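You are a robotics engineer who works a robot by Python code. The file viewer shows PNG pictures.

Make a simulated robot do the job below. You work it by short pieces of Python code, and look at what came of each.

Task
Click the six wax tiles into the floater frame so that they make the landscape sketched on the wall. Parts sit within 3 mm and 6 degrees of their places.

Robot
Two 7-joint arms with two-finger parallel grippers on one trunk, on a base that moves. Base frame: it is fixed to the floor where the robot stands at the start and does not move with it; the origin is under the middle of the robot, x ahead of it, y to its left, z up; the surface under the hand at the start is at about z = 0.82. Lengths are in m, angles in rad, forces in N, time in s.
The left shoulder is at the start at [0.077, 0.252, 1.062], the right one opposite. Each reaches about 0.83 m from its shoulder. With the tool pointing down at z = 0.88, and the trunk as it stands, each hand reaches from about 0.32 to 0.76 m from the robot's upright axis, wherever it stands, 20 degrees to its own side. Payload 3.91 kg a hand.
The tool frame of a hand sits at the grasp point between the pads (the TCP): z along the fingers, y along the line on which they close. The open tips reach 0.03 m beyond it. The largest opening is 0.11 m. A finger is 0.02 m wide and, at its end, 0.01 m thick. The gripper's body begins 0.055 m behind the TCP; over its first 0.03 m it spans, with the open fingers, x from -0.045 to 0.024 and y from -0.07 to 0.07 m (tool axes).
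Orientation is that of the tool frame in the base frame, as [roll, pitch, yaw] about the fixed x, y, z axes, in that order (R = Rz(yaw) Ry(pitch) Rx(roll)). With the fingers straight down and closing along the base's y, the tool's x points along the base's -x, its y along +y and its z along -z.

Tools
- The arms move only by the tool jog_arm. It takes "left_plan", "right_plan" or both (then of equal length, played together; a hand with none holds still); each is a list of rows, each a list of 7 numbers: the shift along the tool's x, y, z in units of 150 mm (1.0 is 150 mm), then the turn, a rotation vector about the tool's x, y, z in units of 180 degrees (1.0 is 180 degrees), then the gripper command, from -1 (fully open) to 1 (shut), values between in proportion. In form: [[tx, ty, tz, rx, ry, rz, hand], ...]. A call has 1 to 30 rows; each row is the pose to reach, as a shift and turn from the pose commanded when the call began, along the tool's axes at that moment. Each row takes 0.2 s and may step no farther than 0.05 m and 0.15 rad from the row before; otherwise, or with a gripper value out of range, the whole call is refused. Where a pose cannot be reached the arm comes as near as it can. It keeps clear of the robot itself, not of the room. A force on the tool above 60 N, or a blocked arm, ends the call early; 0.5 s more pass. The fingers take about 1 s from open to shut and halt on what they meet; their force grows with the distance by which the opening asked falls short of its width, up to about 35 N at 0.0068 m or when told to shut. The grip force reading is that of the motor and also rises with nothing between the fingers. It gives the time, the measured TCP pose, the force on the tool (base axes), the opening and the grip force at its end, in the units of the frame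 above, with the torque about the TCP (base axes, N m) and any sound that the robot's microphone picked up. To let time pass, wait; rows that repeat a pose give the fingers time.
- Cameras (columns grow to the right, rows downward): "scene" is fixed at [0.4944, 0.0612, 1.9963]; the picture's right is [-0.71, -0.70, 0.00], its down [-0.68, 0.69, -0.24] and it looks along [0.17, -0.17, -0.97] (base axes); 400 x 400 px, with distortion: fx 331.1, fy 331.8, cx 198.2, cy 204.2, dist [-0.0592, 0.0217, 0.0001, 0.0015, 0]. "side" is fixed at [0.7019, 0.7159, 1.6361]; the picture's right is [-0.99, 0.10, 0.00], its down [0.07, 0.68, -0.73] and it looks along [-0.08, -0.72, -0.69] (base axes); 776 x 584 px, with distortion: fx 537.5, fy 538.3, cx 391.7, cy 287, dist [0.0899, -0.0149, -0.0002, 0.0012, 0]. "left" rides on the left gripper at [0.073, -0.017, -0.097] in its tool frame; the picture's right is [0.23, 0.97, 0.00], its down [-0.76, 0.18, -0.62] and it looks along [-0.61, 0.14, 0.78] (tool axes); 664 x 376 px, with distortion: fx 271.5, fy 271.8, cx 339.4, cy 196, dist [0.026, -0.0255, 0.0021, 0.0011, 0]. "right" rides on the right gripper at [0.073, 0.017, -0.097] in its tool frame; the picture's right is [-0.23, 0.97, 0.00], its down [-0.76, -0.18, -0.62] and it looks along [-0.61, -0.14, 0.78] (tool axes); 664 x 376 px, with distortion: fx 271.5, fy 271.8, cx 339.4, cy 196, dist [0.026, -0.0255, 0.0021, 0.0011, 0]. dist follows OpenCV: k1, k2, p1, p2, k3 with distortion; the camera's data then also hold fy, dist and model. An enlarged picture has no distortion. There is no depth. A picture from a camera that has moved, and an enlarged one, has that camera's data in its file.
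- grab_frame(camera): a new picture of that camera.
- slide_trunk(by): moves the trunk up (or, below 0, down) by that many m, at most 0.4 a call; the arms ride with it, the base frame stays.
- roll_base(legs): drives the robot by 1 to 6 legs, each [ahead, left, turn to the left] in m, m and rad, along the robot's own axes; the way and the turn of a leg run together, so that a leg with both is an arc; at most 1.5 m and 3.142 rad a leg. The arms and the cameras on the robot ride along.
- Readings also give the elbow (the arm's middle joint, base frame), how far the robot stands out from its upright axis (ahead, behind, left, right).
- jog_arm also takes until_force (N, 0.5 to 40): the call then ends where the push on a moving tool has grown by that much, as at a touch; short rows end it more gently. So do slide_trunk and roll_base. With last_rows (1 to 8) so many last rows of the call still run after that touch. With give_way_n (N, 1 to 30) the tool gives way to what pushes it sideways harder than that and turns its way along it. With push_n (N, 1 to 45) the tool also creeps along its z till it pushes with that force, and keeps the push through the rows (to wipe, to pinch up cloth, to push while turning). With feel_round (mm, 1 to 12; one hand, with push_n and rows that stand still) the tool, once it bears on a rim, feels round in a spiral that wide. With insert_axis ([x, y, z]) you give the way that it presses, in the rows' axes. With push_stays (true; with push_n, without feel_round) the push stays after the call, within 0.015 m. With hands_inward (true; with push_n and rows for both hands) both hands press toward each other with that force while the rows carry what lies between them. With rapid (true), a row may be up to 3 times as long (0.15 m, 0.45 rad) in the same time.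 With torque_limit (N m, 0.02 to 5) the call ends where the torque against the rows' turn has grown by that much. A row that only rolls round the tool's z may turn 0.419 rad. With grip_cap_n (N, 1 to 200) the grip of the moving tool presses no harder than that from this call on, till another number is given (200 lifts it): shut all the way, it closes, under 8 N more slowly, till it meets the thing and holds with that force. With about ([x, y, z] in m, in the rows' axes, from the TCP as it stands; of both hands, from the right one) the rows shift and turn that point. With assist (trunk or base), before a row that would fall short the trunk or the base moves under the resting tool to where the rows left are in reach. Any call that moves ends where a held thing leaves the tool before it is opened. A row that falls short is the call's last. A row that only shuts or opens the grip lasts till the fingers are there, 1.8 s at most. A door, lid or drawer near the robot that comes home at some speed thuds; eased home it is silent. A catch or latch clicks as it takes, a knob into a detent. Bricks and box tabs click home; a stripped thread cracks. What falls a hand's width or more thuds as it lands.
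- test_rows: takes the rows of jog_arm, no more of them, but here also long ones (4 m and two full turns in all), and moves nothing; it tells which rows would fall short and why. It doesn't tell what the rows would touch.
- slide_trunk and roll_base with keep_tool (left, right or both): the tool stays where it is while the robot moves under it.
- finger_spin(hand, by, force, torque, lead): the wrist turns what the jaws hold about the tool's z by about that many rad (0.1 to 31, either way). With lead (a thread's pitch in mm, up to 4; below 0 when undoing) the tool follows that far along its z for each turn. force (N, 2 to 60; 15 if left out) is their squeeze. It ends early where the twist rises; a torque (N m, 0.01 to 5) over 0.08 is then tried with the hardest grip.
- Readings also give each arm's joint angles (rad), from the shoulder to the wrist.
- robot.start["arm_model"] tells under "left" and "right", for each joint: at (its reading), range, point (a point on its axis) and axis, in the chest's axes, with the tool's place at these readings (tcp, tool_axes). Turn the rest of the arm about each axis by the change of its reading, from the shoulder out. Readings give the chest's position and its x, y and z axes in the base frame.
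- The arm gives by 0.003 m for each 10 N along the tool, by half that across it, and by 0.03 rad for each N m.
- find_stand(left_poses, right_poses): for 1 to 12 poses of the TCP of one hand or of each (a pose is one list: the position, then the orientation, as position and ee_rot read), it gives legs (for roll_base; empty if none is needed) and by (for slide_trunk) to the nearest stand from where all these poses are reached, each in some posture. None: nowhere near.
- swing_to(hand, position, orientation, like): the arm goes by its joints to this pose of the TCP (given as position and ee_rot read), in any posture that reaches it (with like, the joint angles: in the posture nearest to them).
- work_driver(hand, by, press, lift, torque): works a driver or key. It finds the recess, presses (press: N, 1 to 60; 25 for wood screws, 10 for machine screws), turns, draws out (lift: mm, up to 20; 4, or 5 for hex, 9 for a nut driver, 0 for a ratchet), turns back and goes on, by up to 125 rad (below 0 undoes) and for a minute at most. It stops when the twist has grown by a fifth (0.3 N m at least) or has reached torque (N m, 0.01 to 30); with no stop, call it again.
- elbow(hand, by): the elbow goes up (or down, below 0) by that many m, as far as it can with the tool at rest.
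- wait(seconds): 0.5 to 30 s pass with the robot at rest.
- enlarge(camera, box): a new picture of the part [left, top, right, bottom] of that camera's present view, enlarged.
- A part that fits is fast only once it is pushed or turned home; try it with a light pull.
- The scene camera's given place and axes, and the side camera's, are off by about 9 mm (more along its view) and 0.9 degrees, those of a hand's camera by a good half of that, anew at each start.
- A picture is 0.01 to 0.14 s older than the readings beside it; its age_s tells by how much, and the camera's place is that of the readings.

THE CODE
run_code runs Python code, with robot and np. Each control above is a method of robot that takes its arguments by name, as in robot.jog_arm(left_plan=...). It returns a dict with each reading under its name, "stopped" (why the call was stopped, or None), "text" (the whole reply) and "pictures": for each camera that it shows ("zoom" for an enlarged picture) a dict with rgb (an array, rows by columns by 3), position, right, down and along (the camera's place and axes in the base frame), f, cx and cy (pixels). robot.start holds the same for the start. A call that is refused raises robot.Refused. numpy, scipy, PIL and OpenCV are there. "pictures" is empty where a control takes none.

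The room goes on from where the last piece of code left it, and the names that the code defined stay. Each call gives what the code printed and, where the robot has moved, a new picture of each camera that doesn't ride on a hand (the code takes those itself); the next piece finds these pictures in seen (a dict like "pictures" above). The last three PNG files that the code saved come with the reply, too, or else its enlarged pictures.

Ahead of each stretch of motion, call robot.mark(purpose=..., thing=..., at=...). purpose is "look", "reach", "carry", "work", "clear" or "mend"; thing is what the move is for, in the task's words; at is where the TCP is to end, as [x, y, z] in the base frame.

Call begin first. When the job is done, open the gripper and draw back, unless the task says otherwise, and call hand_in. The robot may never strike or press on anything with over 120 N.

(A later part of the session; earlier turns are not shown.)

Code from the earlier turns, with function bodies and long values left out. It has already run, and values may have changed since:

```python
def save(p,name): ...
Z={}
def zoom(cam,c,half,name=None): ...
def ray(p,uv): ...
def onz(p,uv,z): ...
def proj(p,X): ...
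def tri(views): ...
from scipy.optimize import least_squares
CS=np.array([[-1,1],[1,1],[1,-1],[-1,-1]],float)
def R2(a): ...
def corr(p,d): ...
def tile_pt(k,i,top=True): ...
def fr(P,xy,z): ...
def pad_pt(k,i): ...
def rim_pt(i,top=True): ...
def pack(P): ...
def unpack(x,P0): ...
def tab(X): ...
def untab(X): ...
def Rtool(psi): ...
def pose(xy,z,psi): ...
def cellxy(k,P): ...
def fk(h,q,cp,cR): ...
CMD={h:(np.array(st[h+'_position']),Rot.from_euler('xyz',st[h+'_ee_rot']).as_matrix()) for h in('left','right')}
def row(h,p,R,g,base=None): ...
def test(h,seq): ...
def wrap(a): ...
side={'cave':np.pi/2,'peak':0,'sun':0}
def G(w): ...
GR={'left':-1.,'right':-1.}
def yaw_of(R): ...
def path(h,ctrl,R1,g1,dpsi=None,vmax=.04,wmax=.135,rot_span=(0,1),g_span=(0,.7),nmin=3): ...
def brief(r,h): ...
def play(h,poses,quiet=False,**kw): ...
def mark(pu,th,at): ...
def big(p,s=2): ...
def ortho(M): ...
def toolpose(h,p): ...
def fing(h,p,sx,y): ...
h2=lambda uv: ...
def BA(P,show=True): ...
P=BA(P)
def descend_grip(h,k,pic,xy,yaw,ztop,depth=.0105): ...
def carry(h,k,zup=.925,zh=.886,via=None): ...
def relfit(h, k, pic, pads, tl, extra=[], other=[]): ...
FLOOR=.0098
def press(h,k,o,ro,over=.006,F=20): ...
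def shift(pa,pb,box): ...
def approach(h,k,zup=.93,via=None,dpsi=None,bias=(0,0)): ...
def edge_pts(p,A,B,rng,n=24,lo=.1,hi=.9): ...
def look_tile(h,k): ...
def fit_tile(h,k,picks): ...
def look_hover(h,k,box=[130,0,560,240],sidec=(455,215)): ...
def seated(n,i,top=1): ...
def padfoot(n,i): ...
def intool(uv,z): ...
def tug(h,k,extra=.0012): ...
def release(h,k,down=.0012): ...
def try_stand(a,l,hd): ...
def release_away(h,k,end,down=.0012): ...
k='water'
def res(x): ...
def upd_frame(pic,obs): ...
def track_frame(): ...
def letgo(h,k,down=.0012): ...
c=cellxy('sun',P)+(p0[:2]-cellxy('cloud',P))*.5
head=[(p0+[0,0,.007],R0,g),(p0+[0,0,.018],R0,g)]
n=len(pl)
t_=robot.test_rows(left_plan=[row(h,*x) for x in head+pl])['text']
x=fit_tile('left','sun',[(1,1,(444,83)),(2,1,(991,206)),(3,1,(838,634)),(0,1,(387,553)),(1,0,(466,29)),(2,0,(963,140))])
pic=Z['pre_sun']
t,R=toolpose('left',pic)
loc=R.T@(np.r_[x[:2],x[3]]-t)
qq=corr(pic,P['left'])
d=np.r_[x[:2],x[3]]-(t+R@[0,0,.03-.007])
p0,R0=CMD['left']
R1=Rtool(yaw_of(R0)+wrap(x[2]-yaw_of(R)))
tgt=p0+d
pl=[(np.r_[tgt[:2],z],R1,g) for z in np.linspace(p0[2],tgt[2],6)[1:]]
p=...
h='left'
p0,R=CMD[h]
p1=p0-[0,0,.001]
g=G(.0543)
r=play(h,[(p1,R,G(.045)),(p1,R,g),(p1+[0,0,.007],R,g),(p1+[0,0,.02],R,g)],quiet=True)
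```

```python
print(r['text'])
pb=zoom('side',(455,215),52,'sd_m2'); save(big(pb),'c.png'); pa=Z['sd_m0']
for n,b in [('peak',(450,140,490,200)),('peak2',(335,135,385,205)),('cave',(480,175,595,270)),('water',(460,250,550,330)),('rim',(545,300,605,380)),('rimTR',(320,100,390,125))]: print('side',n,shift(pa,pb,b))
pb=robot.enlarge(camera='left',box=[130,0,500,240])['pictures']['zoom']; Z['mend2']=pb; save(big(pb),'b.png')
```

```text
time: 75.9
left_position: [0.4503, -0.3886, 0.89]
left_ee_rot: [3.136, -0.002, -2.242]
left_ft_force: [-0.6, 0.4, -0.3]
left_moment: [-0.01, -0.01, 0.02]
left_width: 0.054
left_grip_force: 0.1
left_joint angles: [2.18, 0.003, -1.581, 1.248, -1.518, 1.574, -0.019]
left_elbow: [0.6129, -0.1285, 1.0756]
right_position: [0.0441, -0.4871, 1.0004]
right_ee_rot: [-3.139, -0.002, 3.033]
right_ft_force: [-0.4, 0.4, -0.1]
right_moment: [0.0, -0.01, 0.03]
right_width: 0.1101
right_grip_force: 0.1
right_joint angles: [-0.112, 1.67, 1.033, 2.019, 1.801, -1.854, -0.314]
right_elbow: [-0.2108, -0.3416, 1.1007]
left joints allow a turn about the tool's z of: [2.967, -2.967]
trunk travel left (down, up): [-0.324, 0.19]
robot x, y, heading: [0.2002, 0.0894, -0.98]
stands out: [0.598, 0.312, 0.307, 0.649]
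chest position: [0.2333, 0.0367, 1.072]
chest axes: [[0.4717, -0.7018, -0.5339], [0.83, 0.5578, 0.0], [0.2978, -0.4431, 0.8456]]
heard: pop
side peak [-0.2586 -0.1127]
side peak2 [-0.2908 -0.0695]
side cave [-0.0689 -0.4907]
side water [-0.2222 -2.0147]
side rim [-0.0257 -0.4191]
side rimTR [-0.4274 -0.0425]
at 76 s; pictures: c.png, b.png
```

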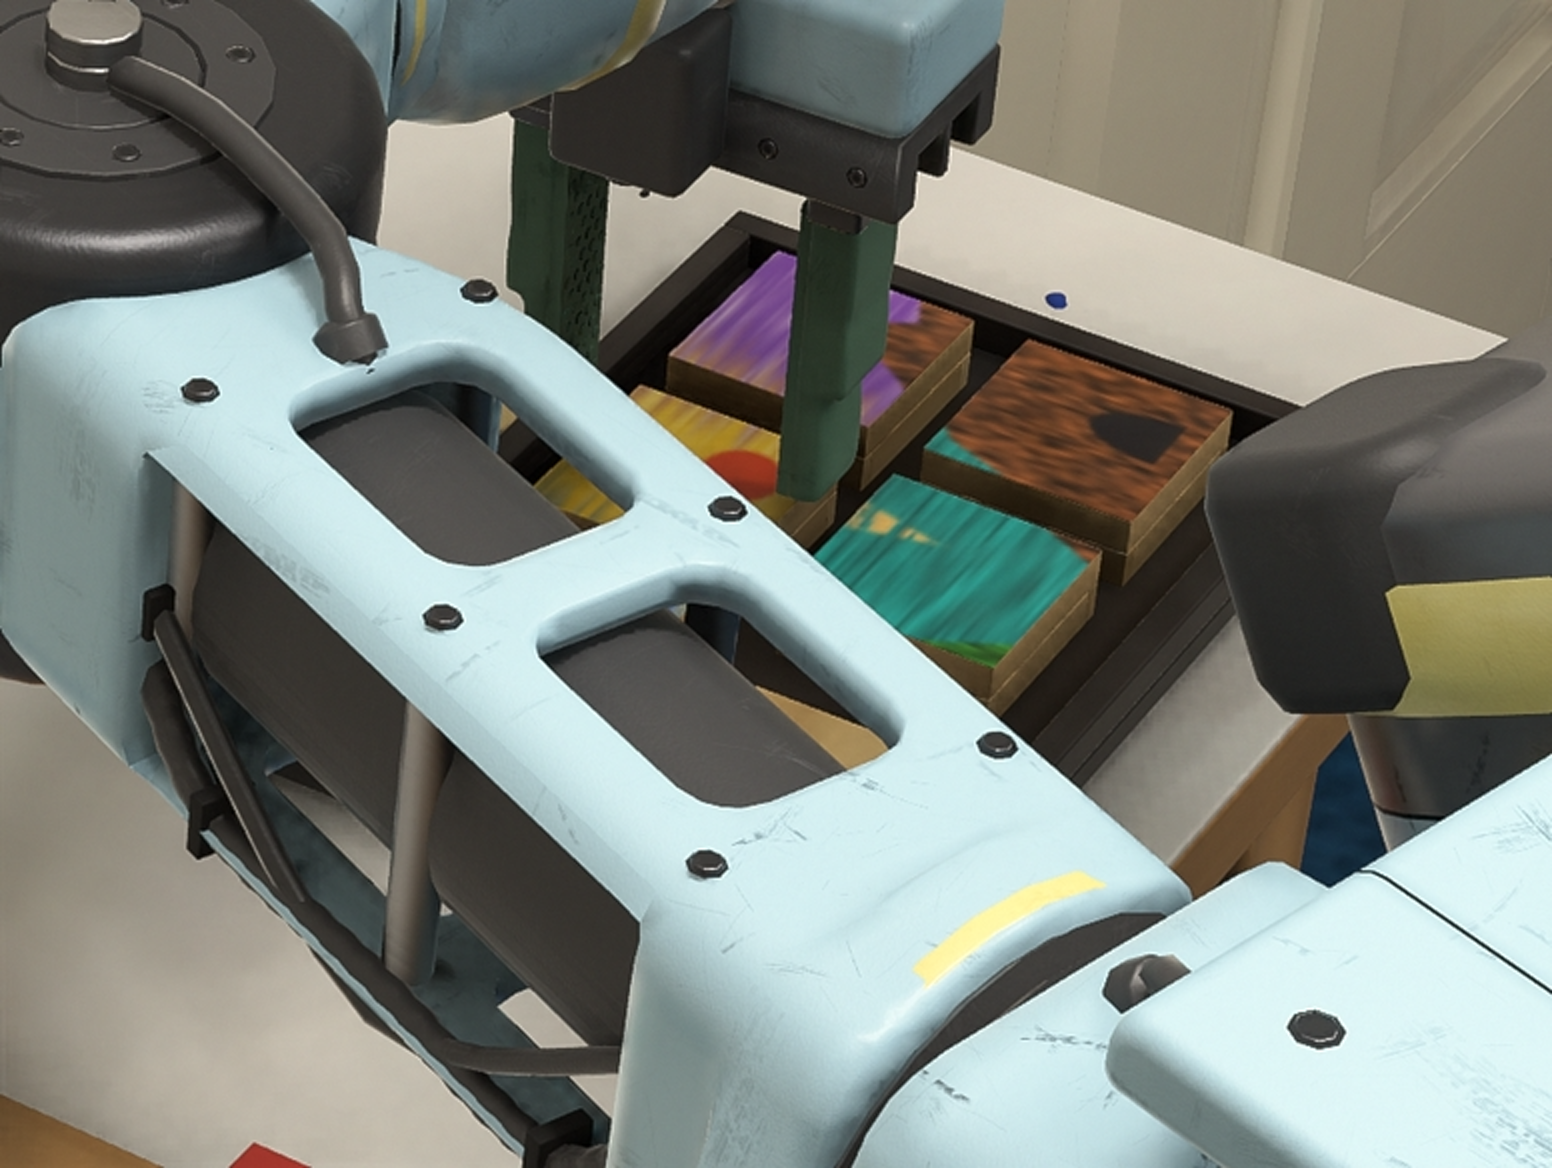

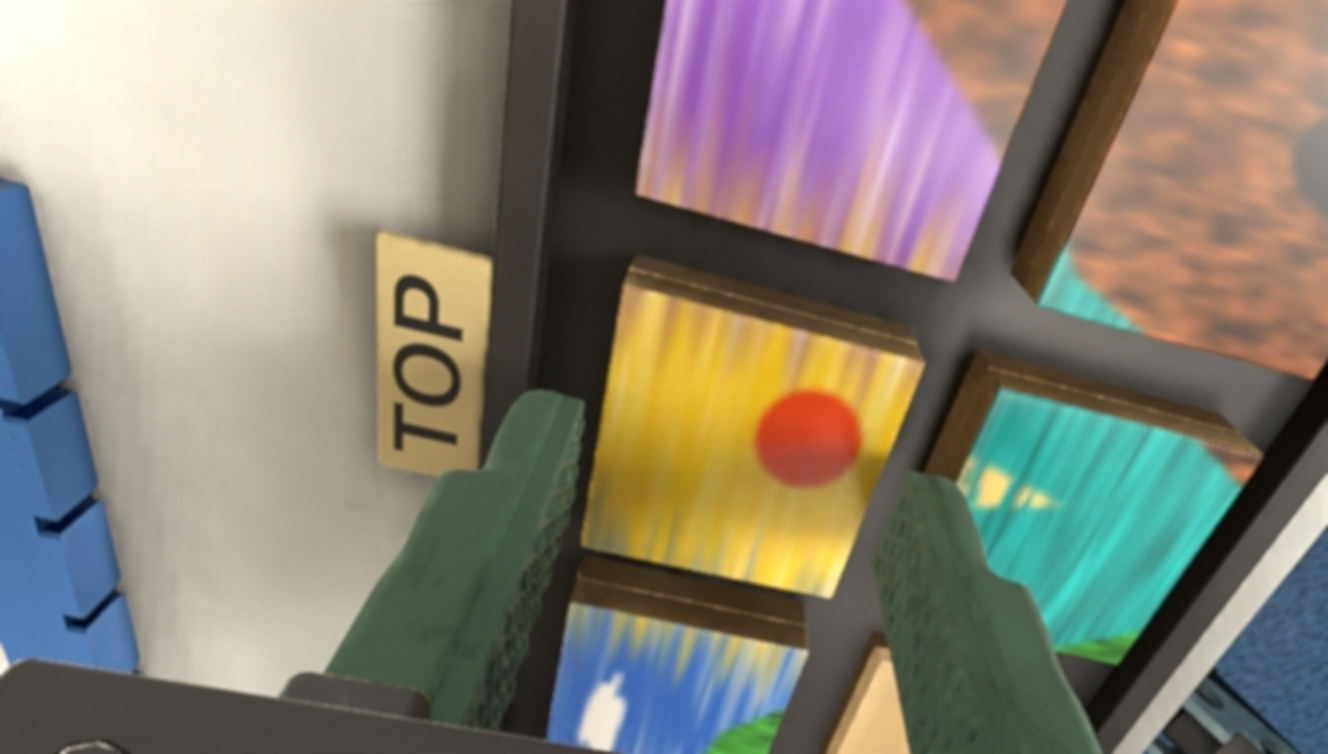

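```python
ZTOP=.8763
h='left'; p0,R=CMD[h]; c=p0[:2]+cellxy('water',P)-cellxy('sun',P); g=G(.018)
pl=path(h,[np.r_[c,.896],np.r_[c,ZTOP+.007]],R,g,vmax=.025)
mark('mend','wax tile (water)',np.r_[c,ZTOP])
r=play(h,pl)
print('water',shift(Z['sd_m0'],zoom('side',(455,215),52),(495,265,555,345)))
def tip_press(h,c,R,g,over=.007,F=18):
    z0=CMD[h][0][2]; n=int(np.ceil((z0-ZTOP+over)/.0026))
    return play(h,[(np.r_[c,z],R,g) for z in np.linspace(z0,ZTOP-over,n+1)[1:]],until_force=F)
r=tip_press(h,c,R,g)
pb=zoom('side',(455,215),52,'sd_m3'); save(big(pb),'c.png')
pb=robot.enlarge(camera='left',box=[130,0,500,240])['pictures']['zoom']; save(big(pb),'b.png')
```

```text
time: 77.3
left_position: [0.3995, -0.3465, 0.8834]
left_ee_rot: [-3.139, -0.005, -2.242]
left_ft_force: [-0.4, 1.4, 0.0]
left_moment: [-0.01, -0.05, 0.01]
left_width: 0.0184
left_grip_force: 0.2
left_joint angles: [2.175, 0.01, -1.585, 1.48, -1.532, 1.559, 0.204]
left_elbow: [0.6161, -0.1264, 1.0769]
left joints allow a turn about the tool's z of: [3.142, -2.793]
robot x, y, heading: [0.2002, 0.0894, -0.98]
chest position: [0.2333, 0.0366, 1.072]
read-cmd mm [ 0.721  -0.9045  0.1   ] rot [-0.0055  0.0011  0.0024]
water [ 3.0492 -1.7036]
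STOPPED stopped in row 6 (left hand): the force on the tool changed by as much as was asked; the commanded pose now lies on the row's line, as far along as the tool got
time: 79.2
left_position: [0.3989, -0.3474, 0.8786]
left_ee_rot: [-3.141, -0.005, -2.242]
left_ft_force: [0.1, -1.4, 2.8]
left_moment: [0.01, 0.02, 0.01]
left_width: 0.0183
left_grip_force: 0.0
left_joint angles: [2.166, 0.01, -1.59, 1.477, -1.539, 1.552, 0.201]
left_elbow: [0.6142, -0.1279, 1.0723]
left joints allow a turn about the tool's z of: [3.142, -2.793]
robot x, y, heading: [0.2002, 0.0894, -0.98]
chest position: [0.2332, 0.0368, 1.072]
heard: snap
stopped in row 6 (left hand): the force on the tool changed by as much as was asked; the commanded pose now lies on the row's line, as far along as the tool got
read-cmd mm [ 0.121  -1.8045  9.3   ] rot [-0.0043  0.0027  0.0024]
at 79 s; pictures: scene, side, c.png, b.png
```

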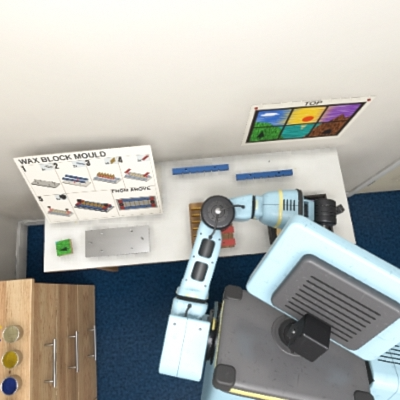

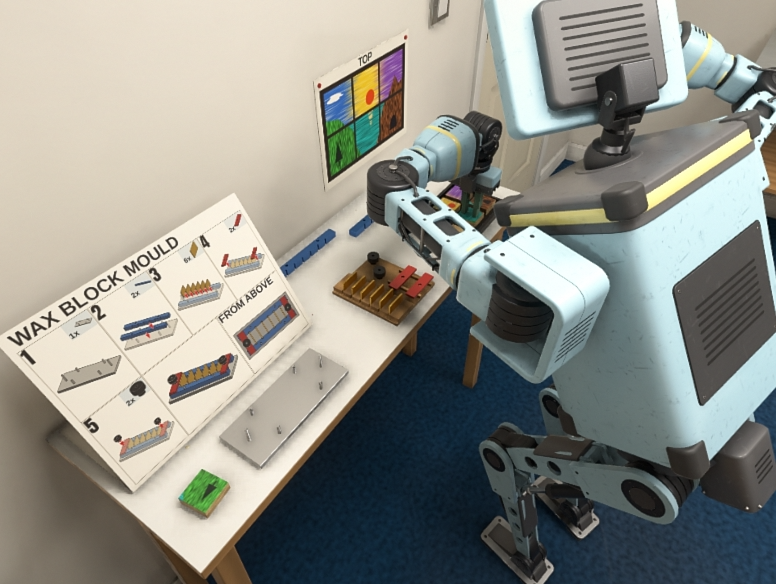

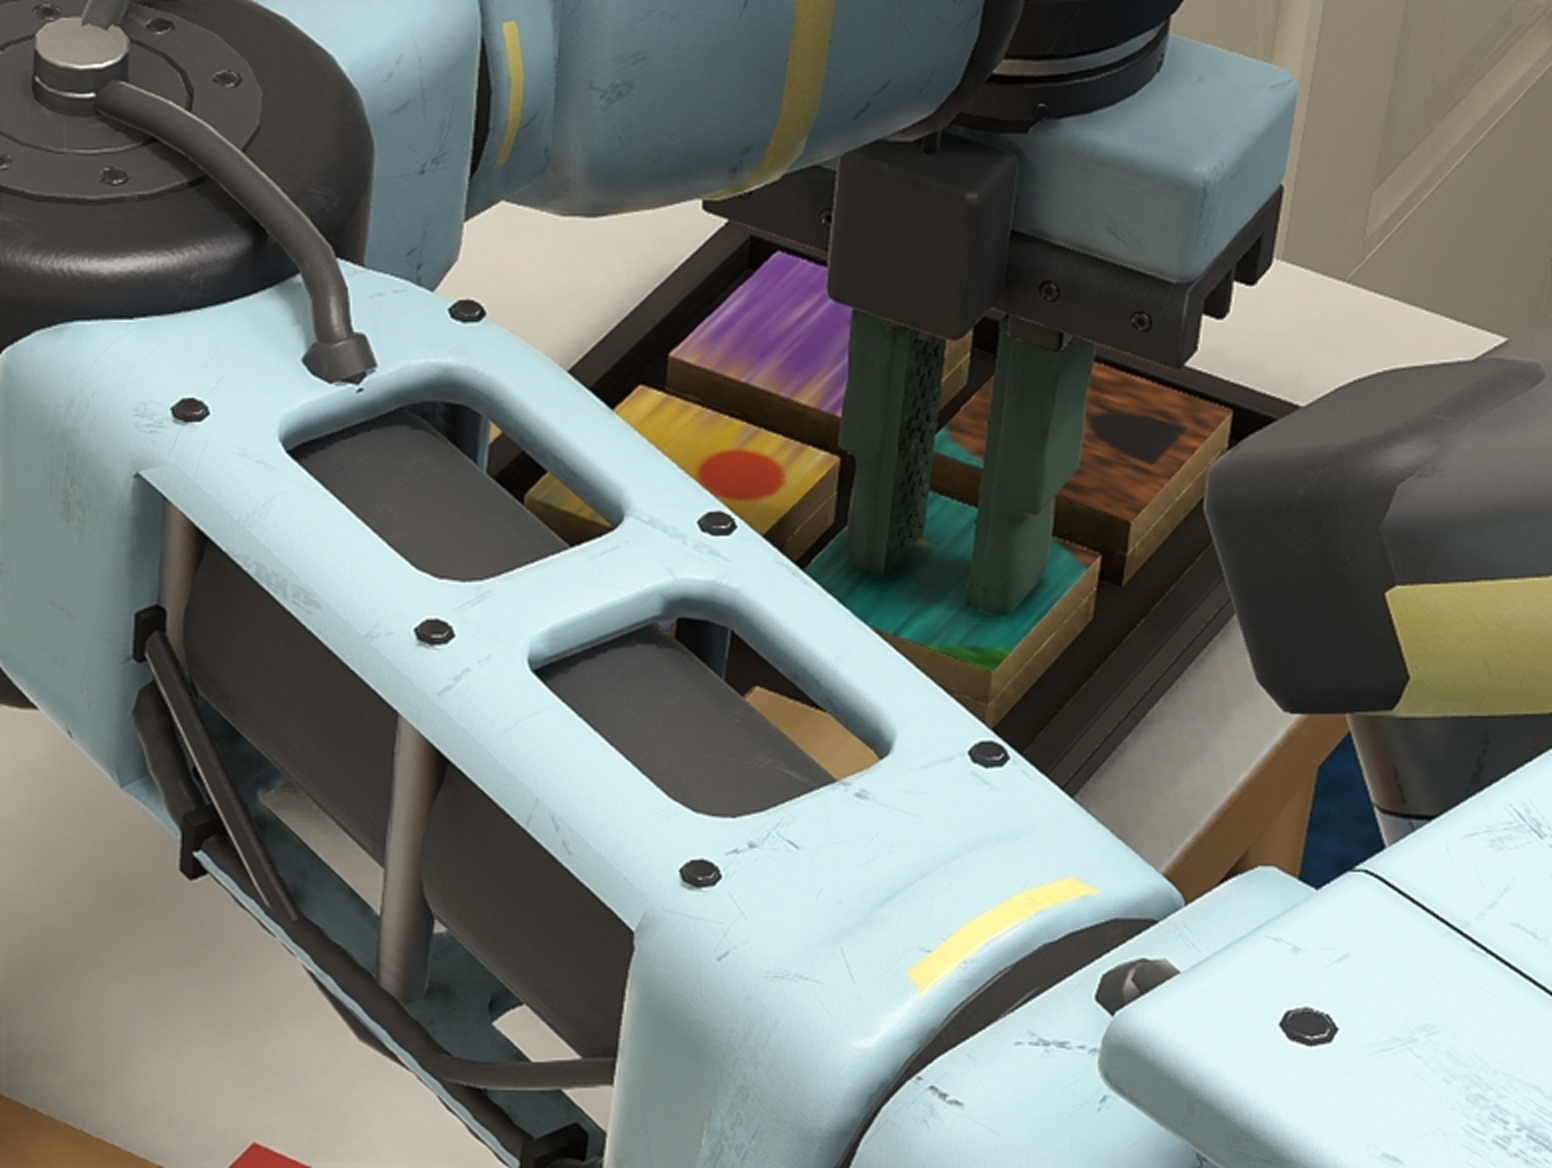

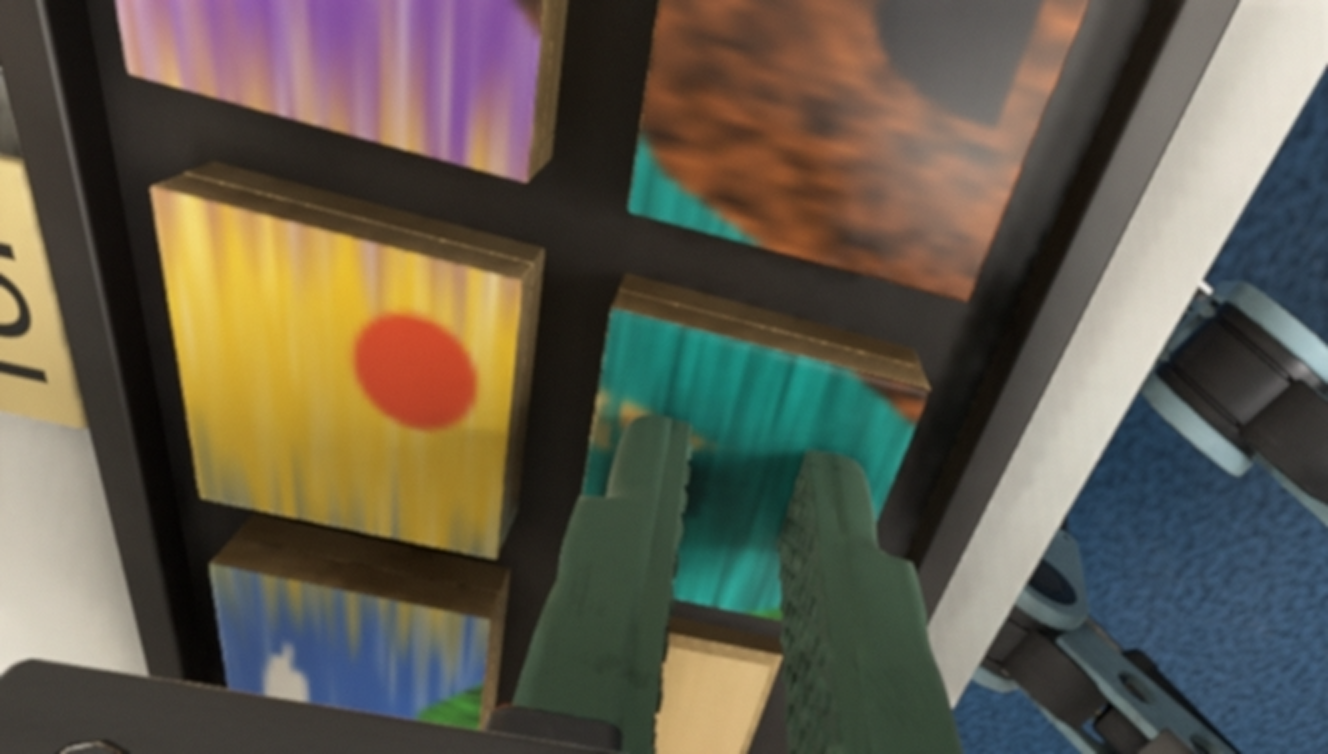

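```python
h='left'; pic=robot.enlarge(camera='left',box=[130,0,500,240])['pictures']['zoom']
def frame_in_tool(h,pic,obs):
    q0=corr(pic,P[h]); t,R=toolpose(h,pic)
    s=least_squares(lambda x:np.r_[np.concatenate([proj(corr(q0,x),X)[0]-h2(uv) for X,uv in obs])/.7,x[:3]/.005,x[3:]/.006],np.zeros(6),x_scale=.01)
    q=corr(q0,s.x); M=lambda q:np.stack([q['right'],q['down'],q['along']],1); D=M(q)@M(q0).T
    t2=q['position']+D@(t-q0['position']); print('rms',np.sqrt(np.mean(s.fun**2)),'tcp by frame',t2,'by camera reading',t); return t2,D@R
t2,_=frame_in_tool(h,pic,[(seated('water',1),(611,308)),(seated('water',2),(932,391)),(seated('sun',1),(151,187)),(seated('sun',2),(526,283)),(seated('sun',3),(498,559)),(seated('sun',0),(200,497)),(seated('peak',0),(127,73)),(seated('peak',3),(528,183)),(seated('cave',0),(628,211)),(seated('cave',3),(968,303)),(seated('cloud',1),(210,564)),(seated('cloud',2),(491,619)),(seated('sun',1,0),(213,161)),(seated('sun',2,0),(545,249)),(seated('water',1,0),(625,273))])
ZTIP=t2[2]-(P['zt'][0]+FLOOR+P['h'][0]); print('tips beyond TCP',ZTIP)
R=CMD[h][1]; CMD[h]=(np.r_[c,.8777],R)
k='tree'; tgt=np.r_[P[k][:2],.9]; p0=CMD[h][0]
pl=path(h,[np.r_[p0[:2],.955],np.r_[tgt[:2],.96],tgt],Rtool(P[k][2]+side[k]),G(.072),g_span=(.2,.7),vmax=.045,rot_span=(.1,1))
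t_=robot.test_rows(left_plan=[row(h,*x) for x in pl]+[row(h,tgt-[0,0,.045],pl[-1][1],0)])['text']; print(len(pl),t_); assert t_.startswith('every')
mark('reach','wax tile (tree)',np.r_[P[k][:2],.862])
r=play(h,pl); p=look_tile(h,k); p=track_frame(); Z['sd_five']=p; save(big(p),'c.png')
for n,b in [('peak',(350,135,480,215)),('cave',(480,175,595,270)),('water',(410,255,540,360)),('sun',(348,215,410,275)),('rim',(480,370,560,440))]: print('side',n,shift(Z['sdh_cloud'],p,b))
```

```text
rms 1.4300165537837624 tcp by frame [ 0.3993 -0.3506  0.8782] by camera reading [ 0.3999 -0.3467  0.8779]
tips beyond TCP 0.03213815410100018
23 every row is in reach
time: 84.2
left_position: [0.9514, 0.296, 0.8995]
left_ee_rot: [-3.141, -0.003, -2.131]
left_ft_force: [0.7, 0.4, -0.5]
left_moment: [-0.04, 0.03, 0.0]
left_width: 0.0712
left_grip_force: 0.0
left_joint angles: [2.082, 1.934, -1.466, 1.459, -1.555, 1.632, -1.625]
left_elbow: [0.6688, 0.4199, 1.0725]
left joints allow a turn about the tool's z of: [1.222, -4.538]
robot x, y, heading: [0.2002, 0.0894, -0.98]
chest position: [0.2338, 0.0385, 1.0743]
read-cmd mm [ 1.2354 -1.5911 -0.5   ] rot [-0.0029  0.0011  0.0026]
0 [817.6552 616.3799]
1 [410.0588 532.4508]
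2 [477.4902  95.9218]
3 [961.244  215.9334]
frame moved in all [-0.0015 -0.0064  0.0117] max res 1.132496999086868
side peak [-0.5201  0.0919]
side cave [-0.6156  0.0308]
side water [-0.6389  0.3873]
side sun [ 0.1854 -0.3797]
side rim [-0.4445  0.7226]
at 84 s; pictures: scene, side, a.png, c.png
```

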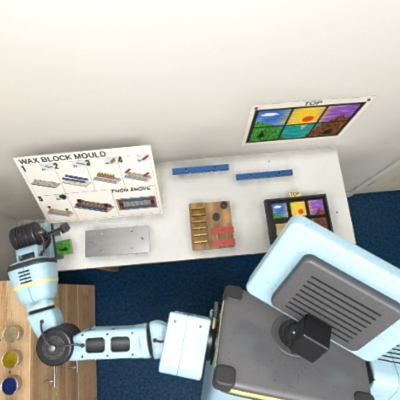

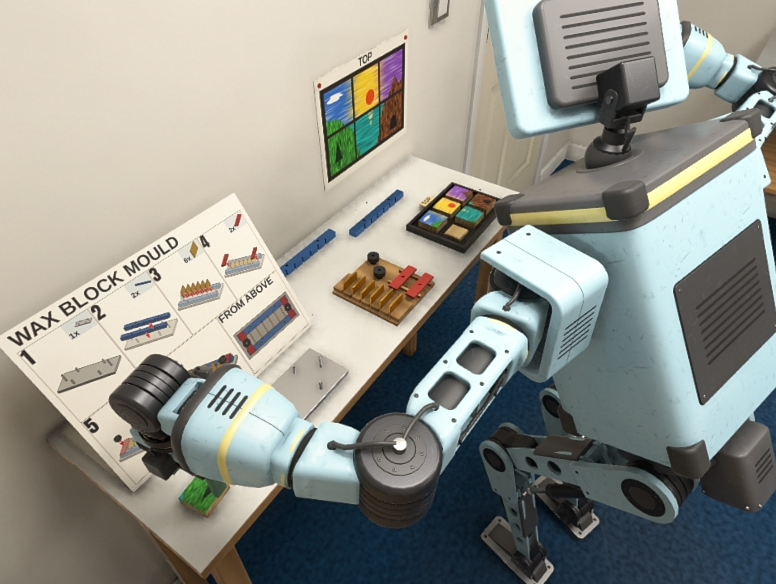

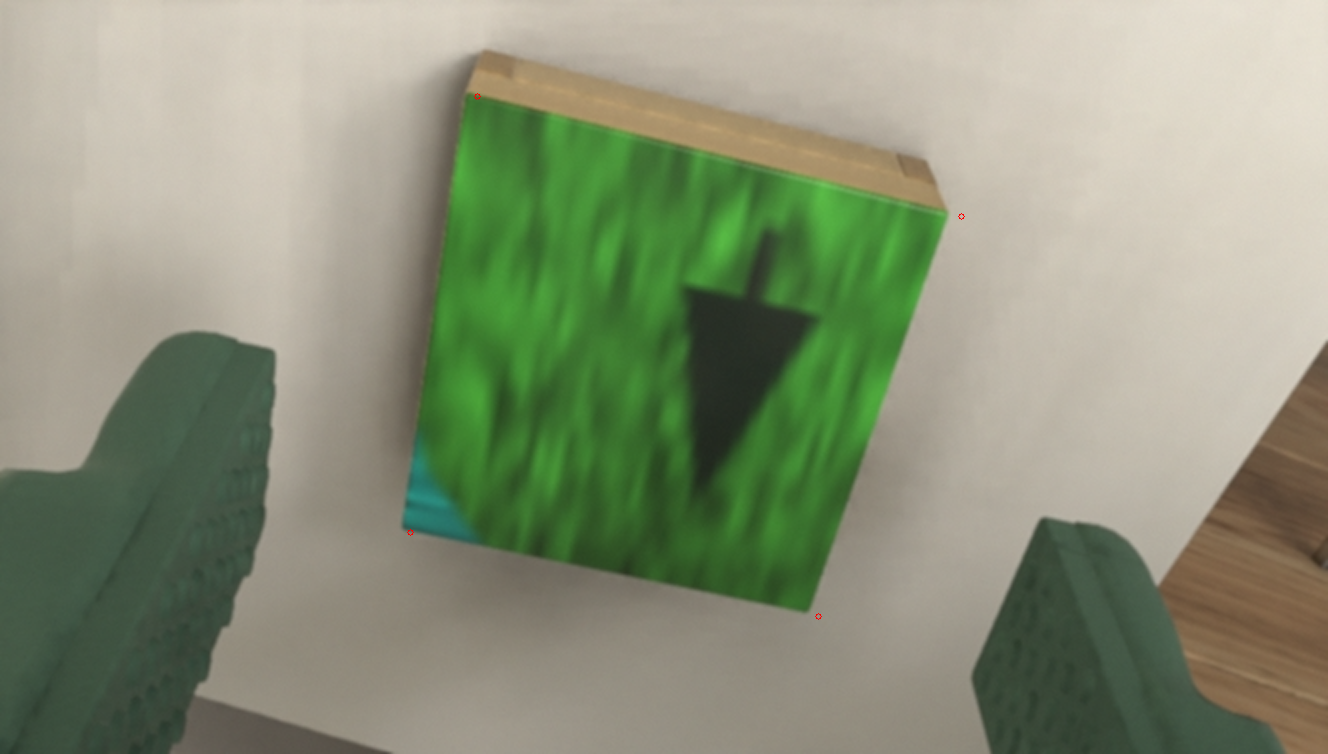

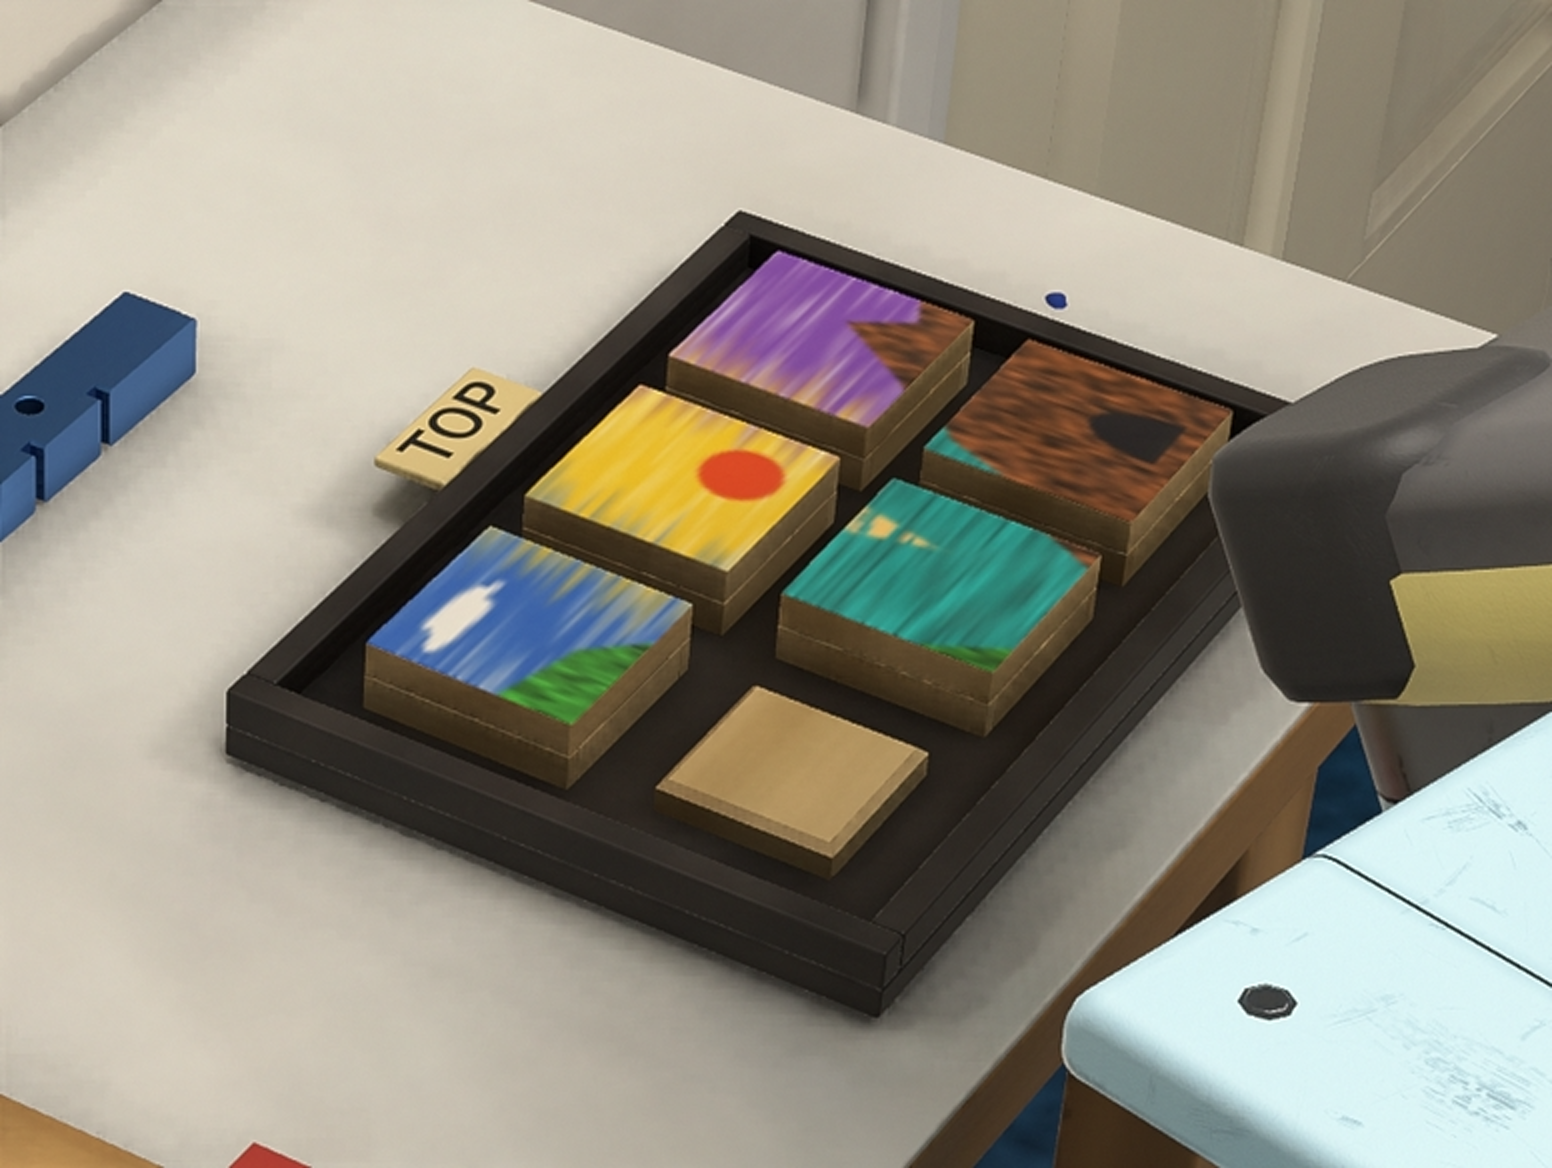

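```python
def held_in_tool(h,pic,picks,sd):
    q=corr(pic,P[h]); t,R=toolpose(h,pic)
    def res(x): return np.concatenate([proj(q,np.r_[x[:2]+R2(x[2])@CS[i]*P['w'][0]/2,x[3]-(0 if top else P['h'][0])])[0]-h2(uv) for i,top,uv in picks])
    s=least_squares(res,np.r_[t[:2],yaw_of(R)-sd,t[2]-.02],x_scale=.01); return R.T@(np.r_[s.x[:2],s.x[3]]-t)*1e3
print('water',held_in_tool('left',Z['hov_water'],[(2,1,(504,316)),(3,1,(851,395)),(0,1,(750,651)),(1,1,(471,598)),(2,0,(522,276)),(3,0,(833,349))],-np.pi/2))
print('cloud',held_in_tool('left',Z['hov_cloud'],[(2,1,(683,340)),(3,1,(1025,421)),(0,1,(921,670)),(1,1,(647,617)),(2,0,(699,299)),(3,0,(1008,374))],-np.pi/2))
x=fit_tile('left','tree',[(0,1,(808,613)),(1,1,(402,530)),(2,1,(466,92)),(3,1,(948,212)),(2,0,(483,49)),(3,0,(926,159))])
r=descend_grip('left','tree',Z['pre_tree'],x[:2],x[2],x[3],depth=.0042)
p=robot.enlarge(camera='left',box=[240,85,440,235])['pictures']['zoom']; Z['grip_tree']=p; save(big(p),'a.png')
p=zoom('side',(200,485),48); save(p,'c.png')
```

```text
water [ 2.2294 -0.0686 19.5613]
cloud [-0.5537 -0.0445 19.0294]
tile [ 0.9512  0.297  -0.5603  0.8356] was [ 0.9502  0.2976 -0.5628] rms 0.46248105106879106
shift [-0.0002  0.0008 -0.0386] turn 0.00010880487751085965
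time: 86.3
left_position: [0.9502, 0.2968, 0.861]
left_ee_rot: [-3.141, -0.003, -2.131]
left_ft_force: [0.4, -0.3, -0.5]
left_moment: [0.02, 0.01, 0.02]
left_width: 0.051
left_grip_force: 35.0
left_joint angles: [2.053, 1.937, -1.571, 1.466, -1.532, 1.501, -1.625]
left_elbow: [0.6675, 0.4208, 1.0714]
left joints allow a turn about the tool's z of: [1.222, -4.538]
robot x, y, heading: [0.2002, 0.0894, -0.98]
chest position: [0.2338, 0.0385, 1.0743]
read-cmd mm [ 0.2538 -1.5567 -0.4459] rot [-0.0029  0.0011  0.0024]
at 86 s; pictures: scene, side, a.png, c.png
```

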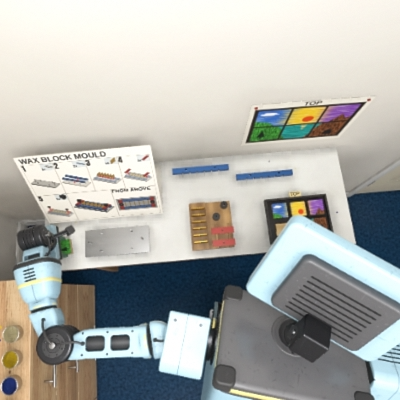

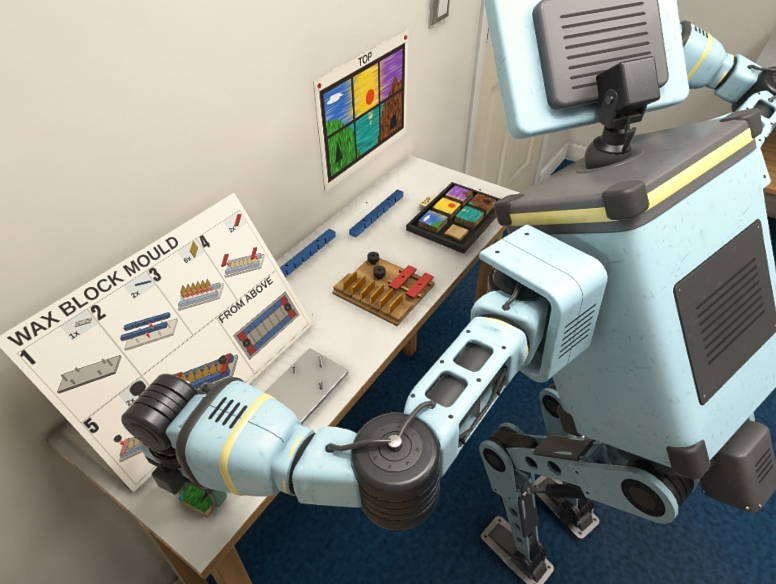

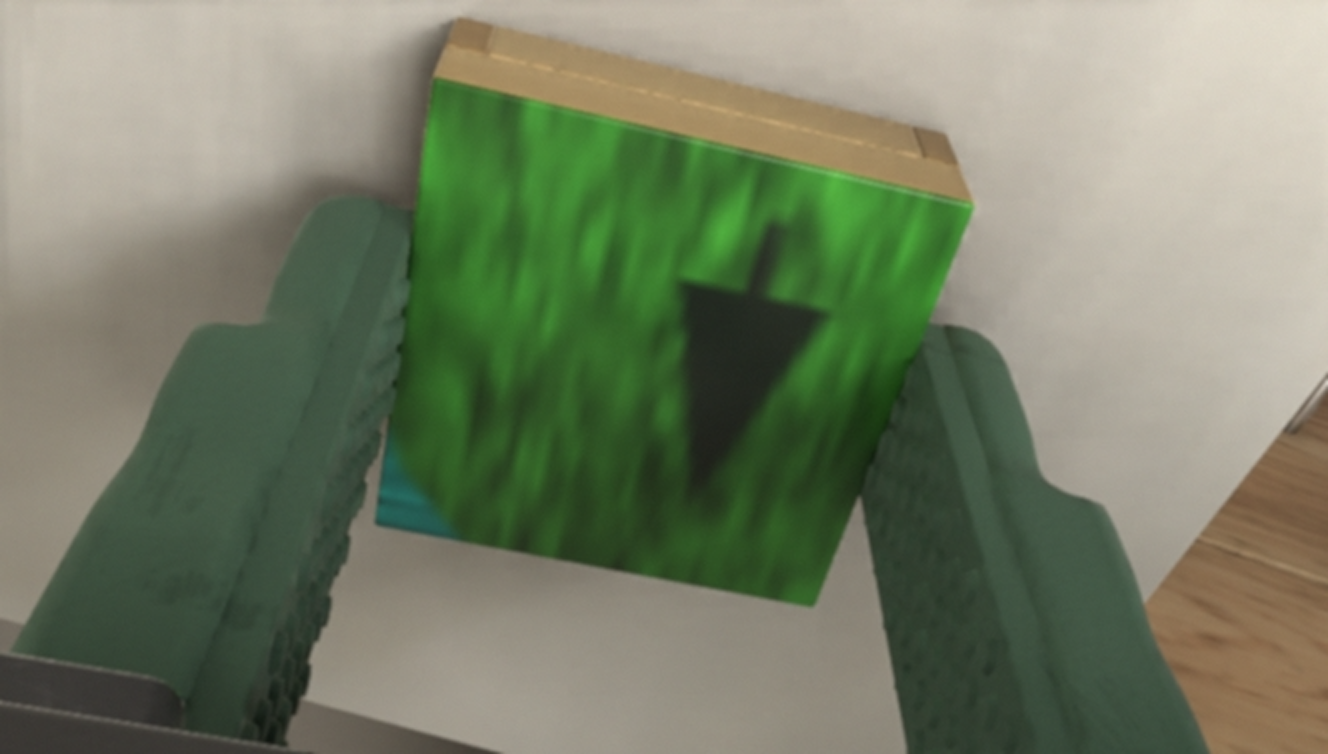

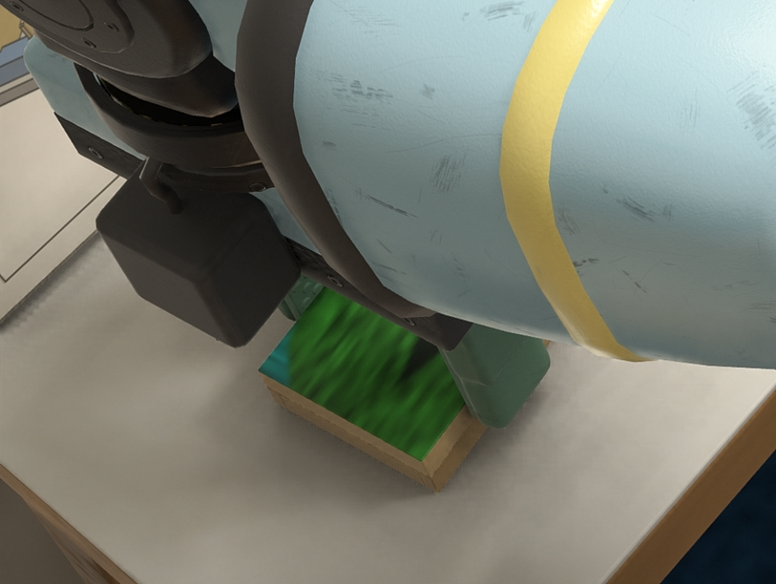

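```python
hd=held_in_tool('left',Z['grip_tree'],[(2,1,(433,77)),(3,1,(973,206)),(0,1,(814,607)),(1,1,(375,524)),(2,0,(456,16)),(3,0,(946,134))],-np.pi/2); print(hd); assert hd[2]<27
r=carry('left','tree',zup=.97,zh=.892); look_hover('left','tree',box=[80,0,500,240])
```

```text
[-0.6726 -0.0496 24.9816]
28 rows
time: 92.3
left_position: [0.4428, -0.2988, 0.892]
left_ee_rot: [-3.14, 0.001, 2.451]
left_ft_force: [-0.1, -0.3, -0.2]
left_moment: [-0.01, -0.01, -0.01]
left_width: 0.051
left_grip_force: 34.5
left_joint angles: [2.11, 0.202, -1.489, 1.719, -1.583, 1.651, -1.339]
left_elbow: [0.6641, -0.0907, 1.0589]
left joints allow a turn about the tool's z of: [1.571, -4.363]
robot x, y, heading: [0.2002, 0.0894, -0.98]
chest position: [0.2328, 0.0378, 1.0733]
read-cmd mm [ 0.5256 -0.7737  0.    ] rot [-0.0019  0.0002 -0.0003]
cloud [(0, (827, 733)), (1, (666, 706)), (2, (687, 575)), (3, (869, 610))]
sun [(0, (576, 691)), (1, (401, 662)), (2, (384, 517)), (3, (585, 556))]
peak [(0, (303, 645)), (1, (111, 613)), (2, (50, 454)), (3, (272, 496))]
tree [(0, (896, 529)), (1, (701, 489)), (2, (733, 285)), (3, (960, 340))]
water [(0, (591, 467)), (1, (374, 422)), (2, (348, 192)), (3, (605, 254))]
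cave [(0, (252, 397)), (1, (9, 347)), (3, (202, 157))]
at 92 s; pictures: scene, side, b.png, c.png
```

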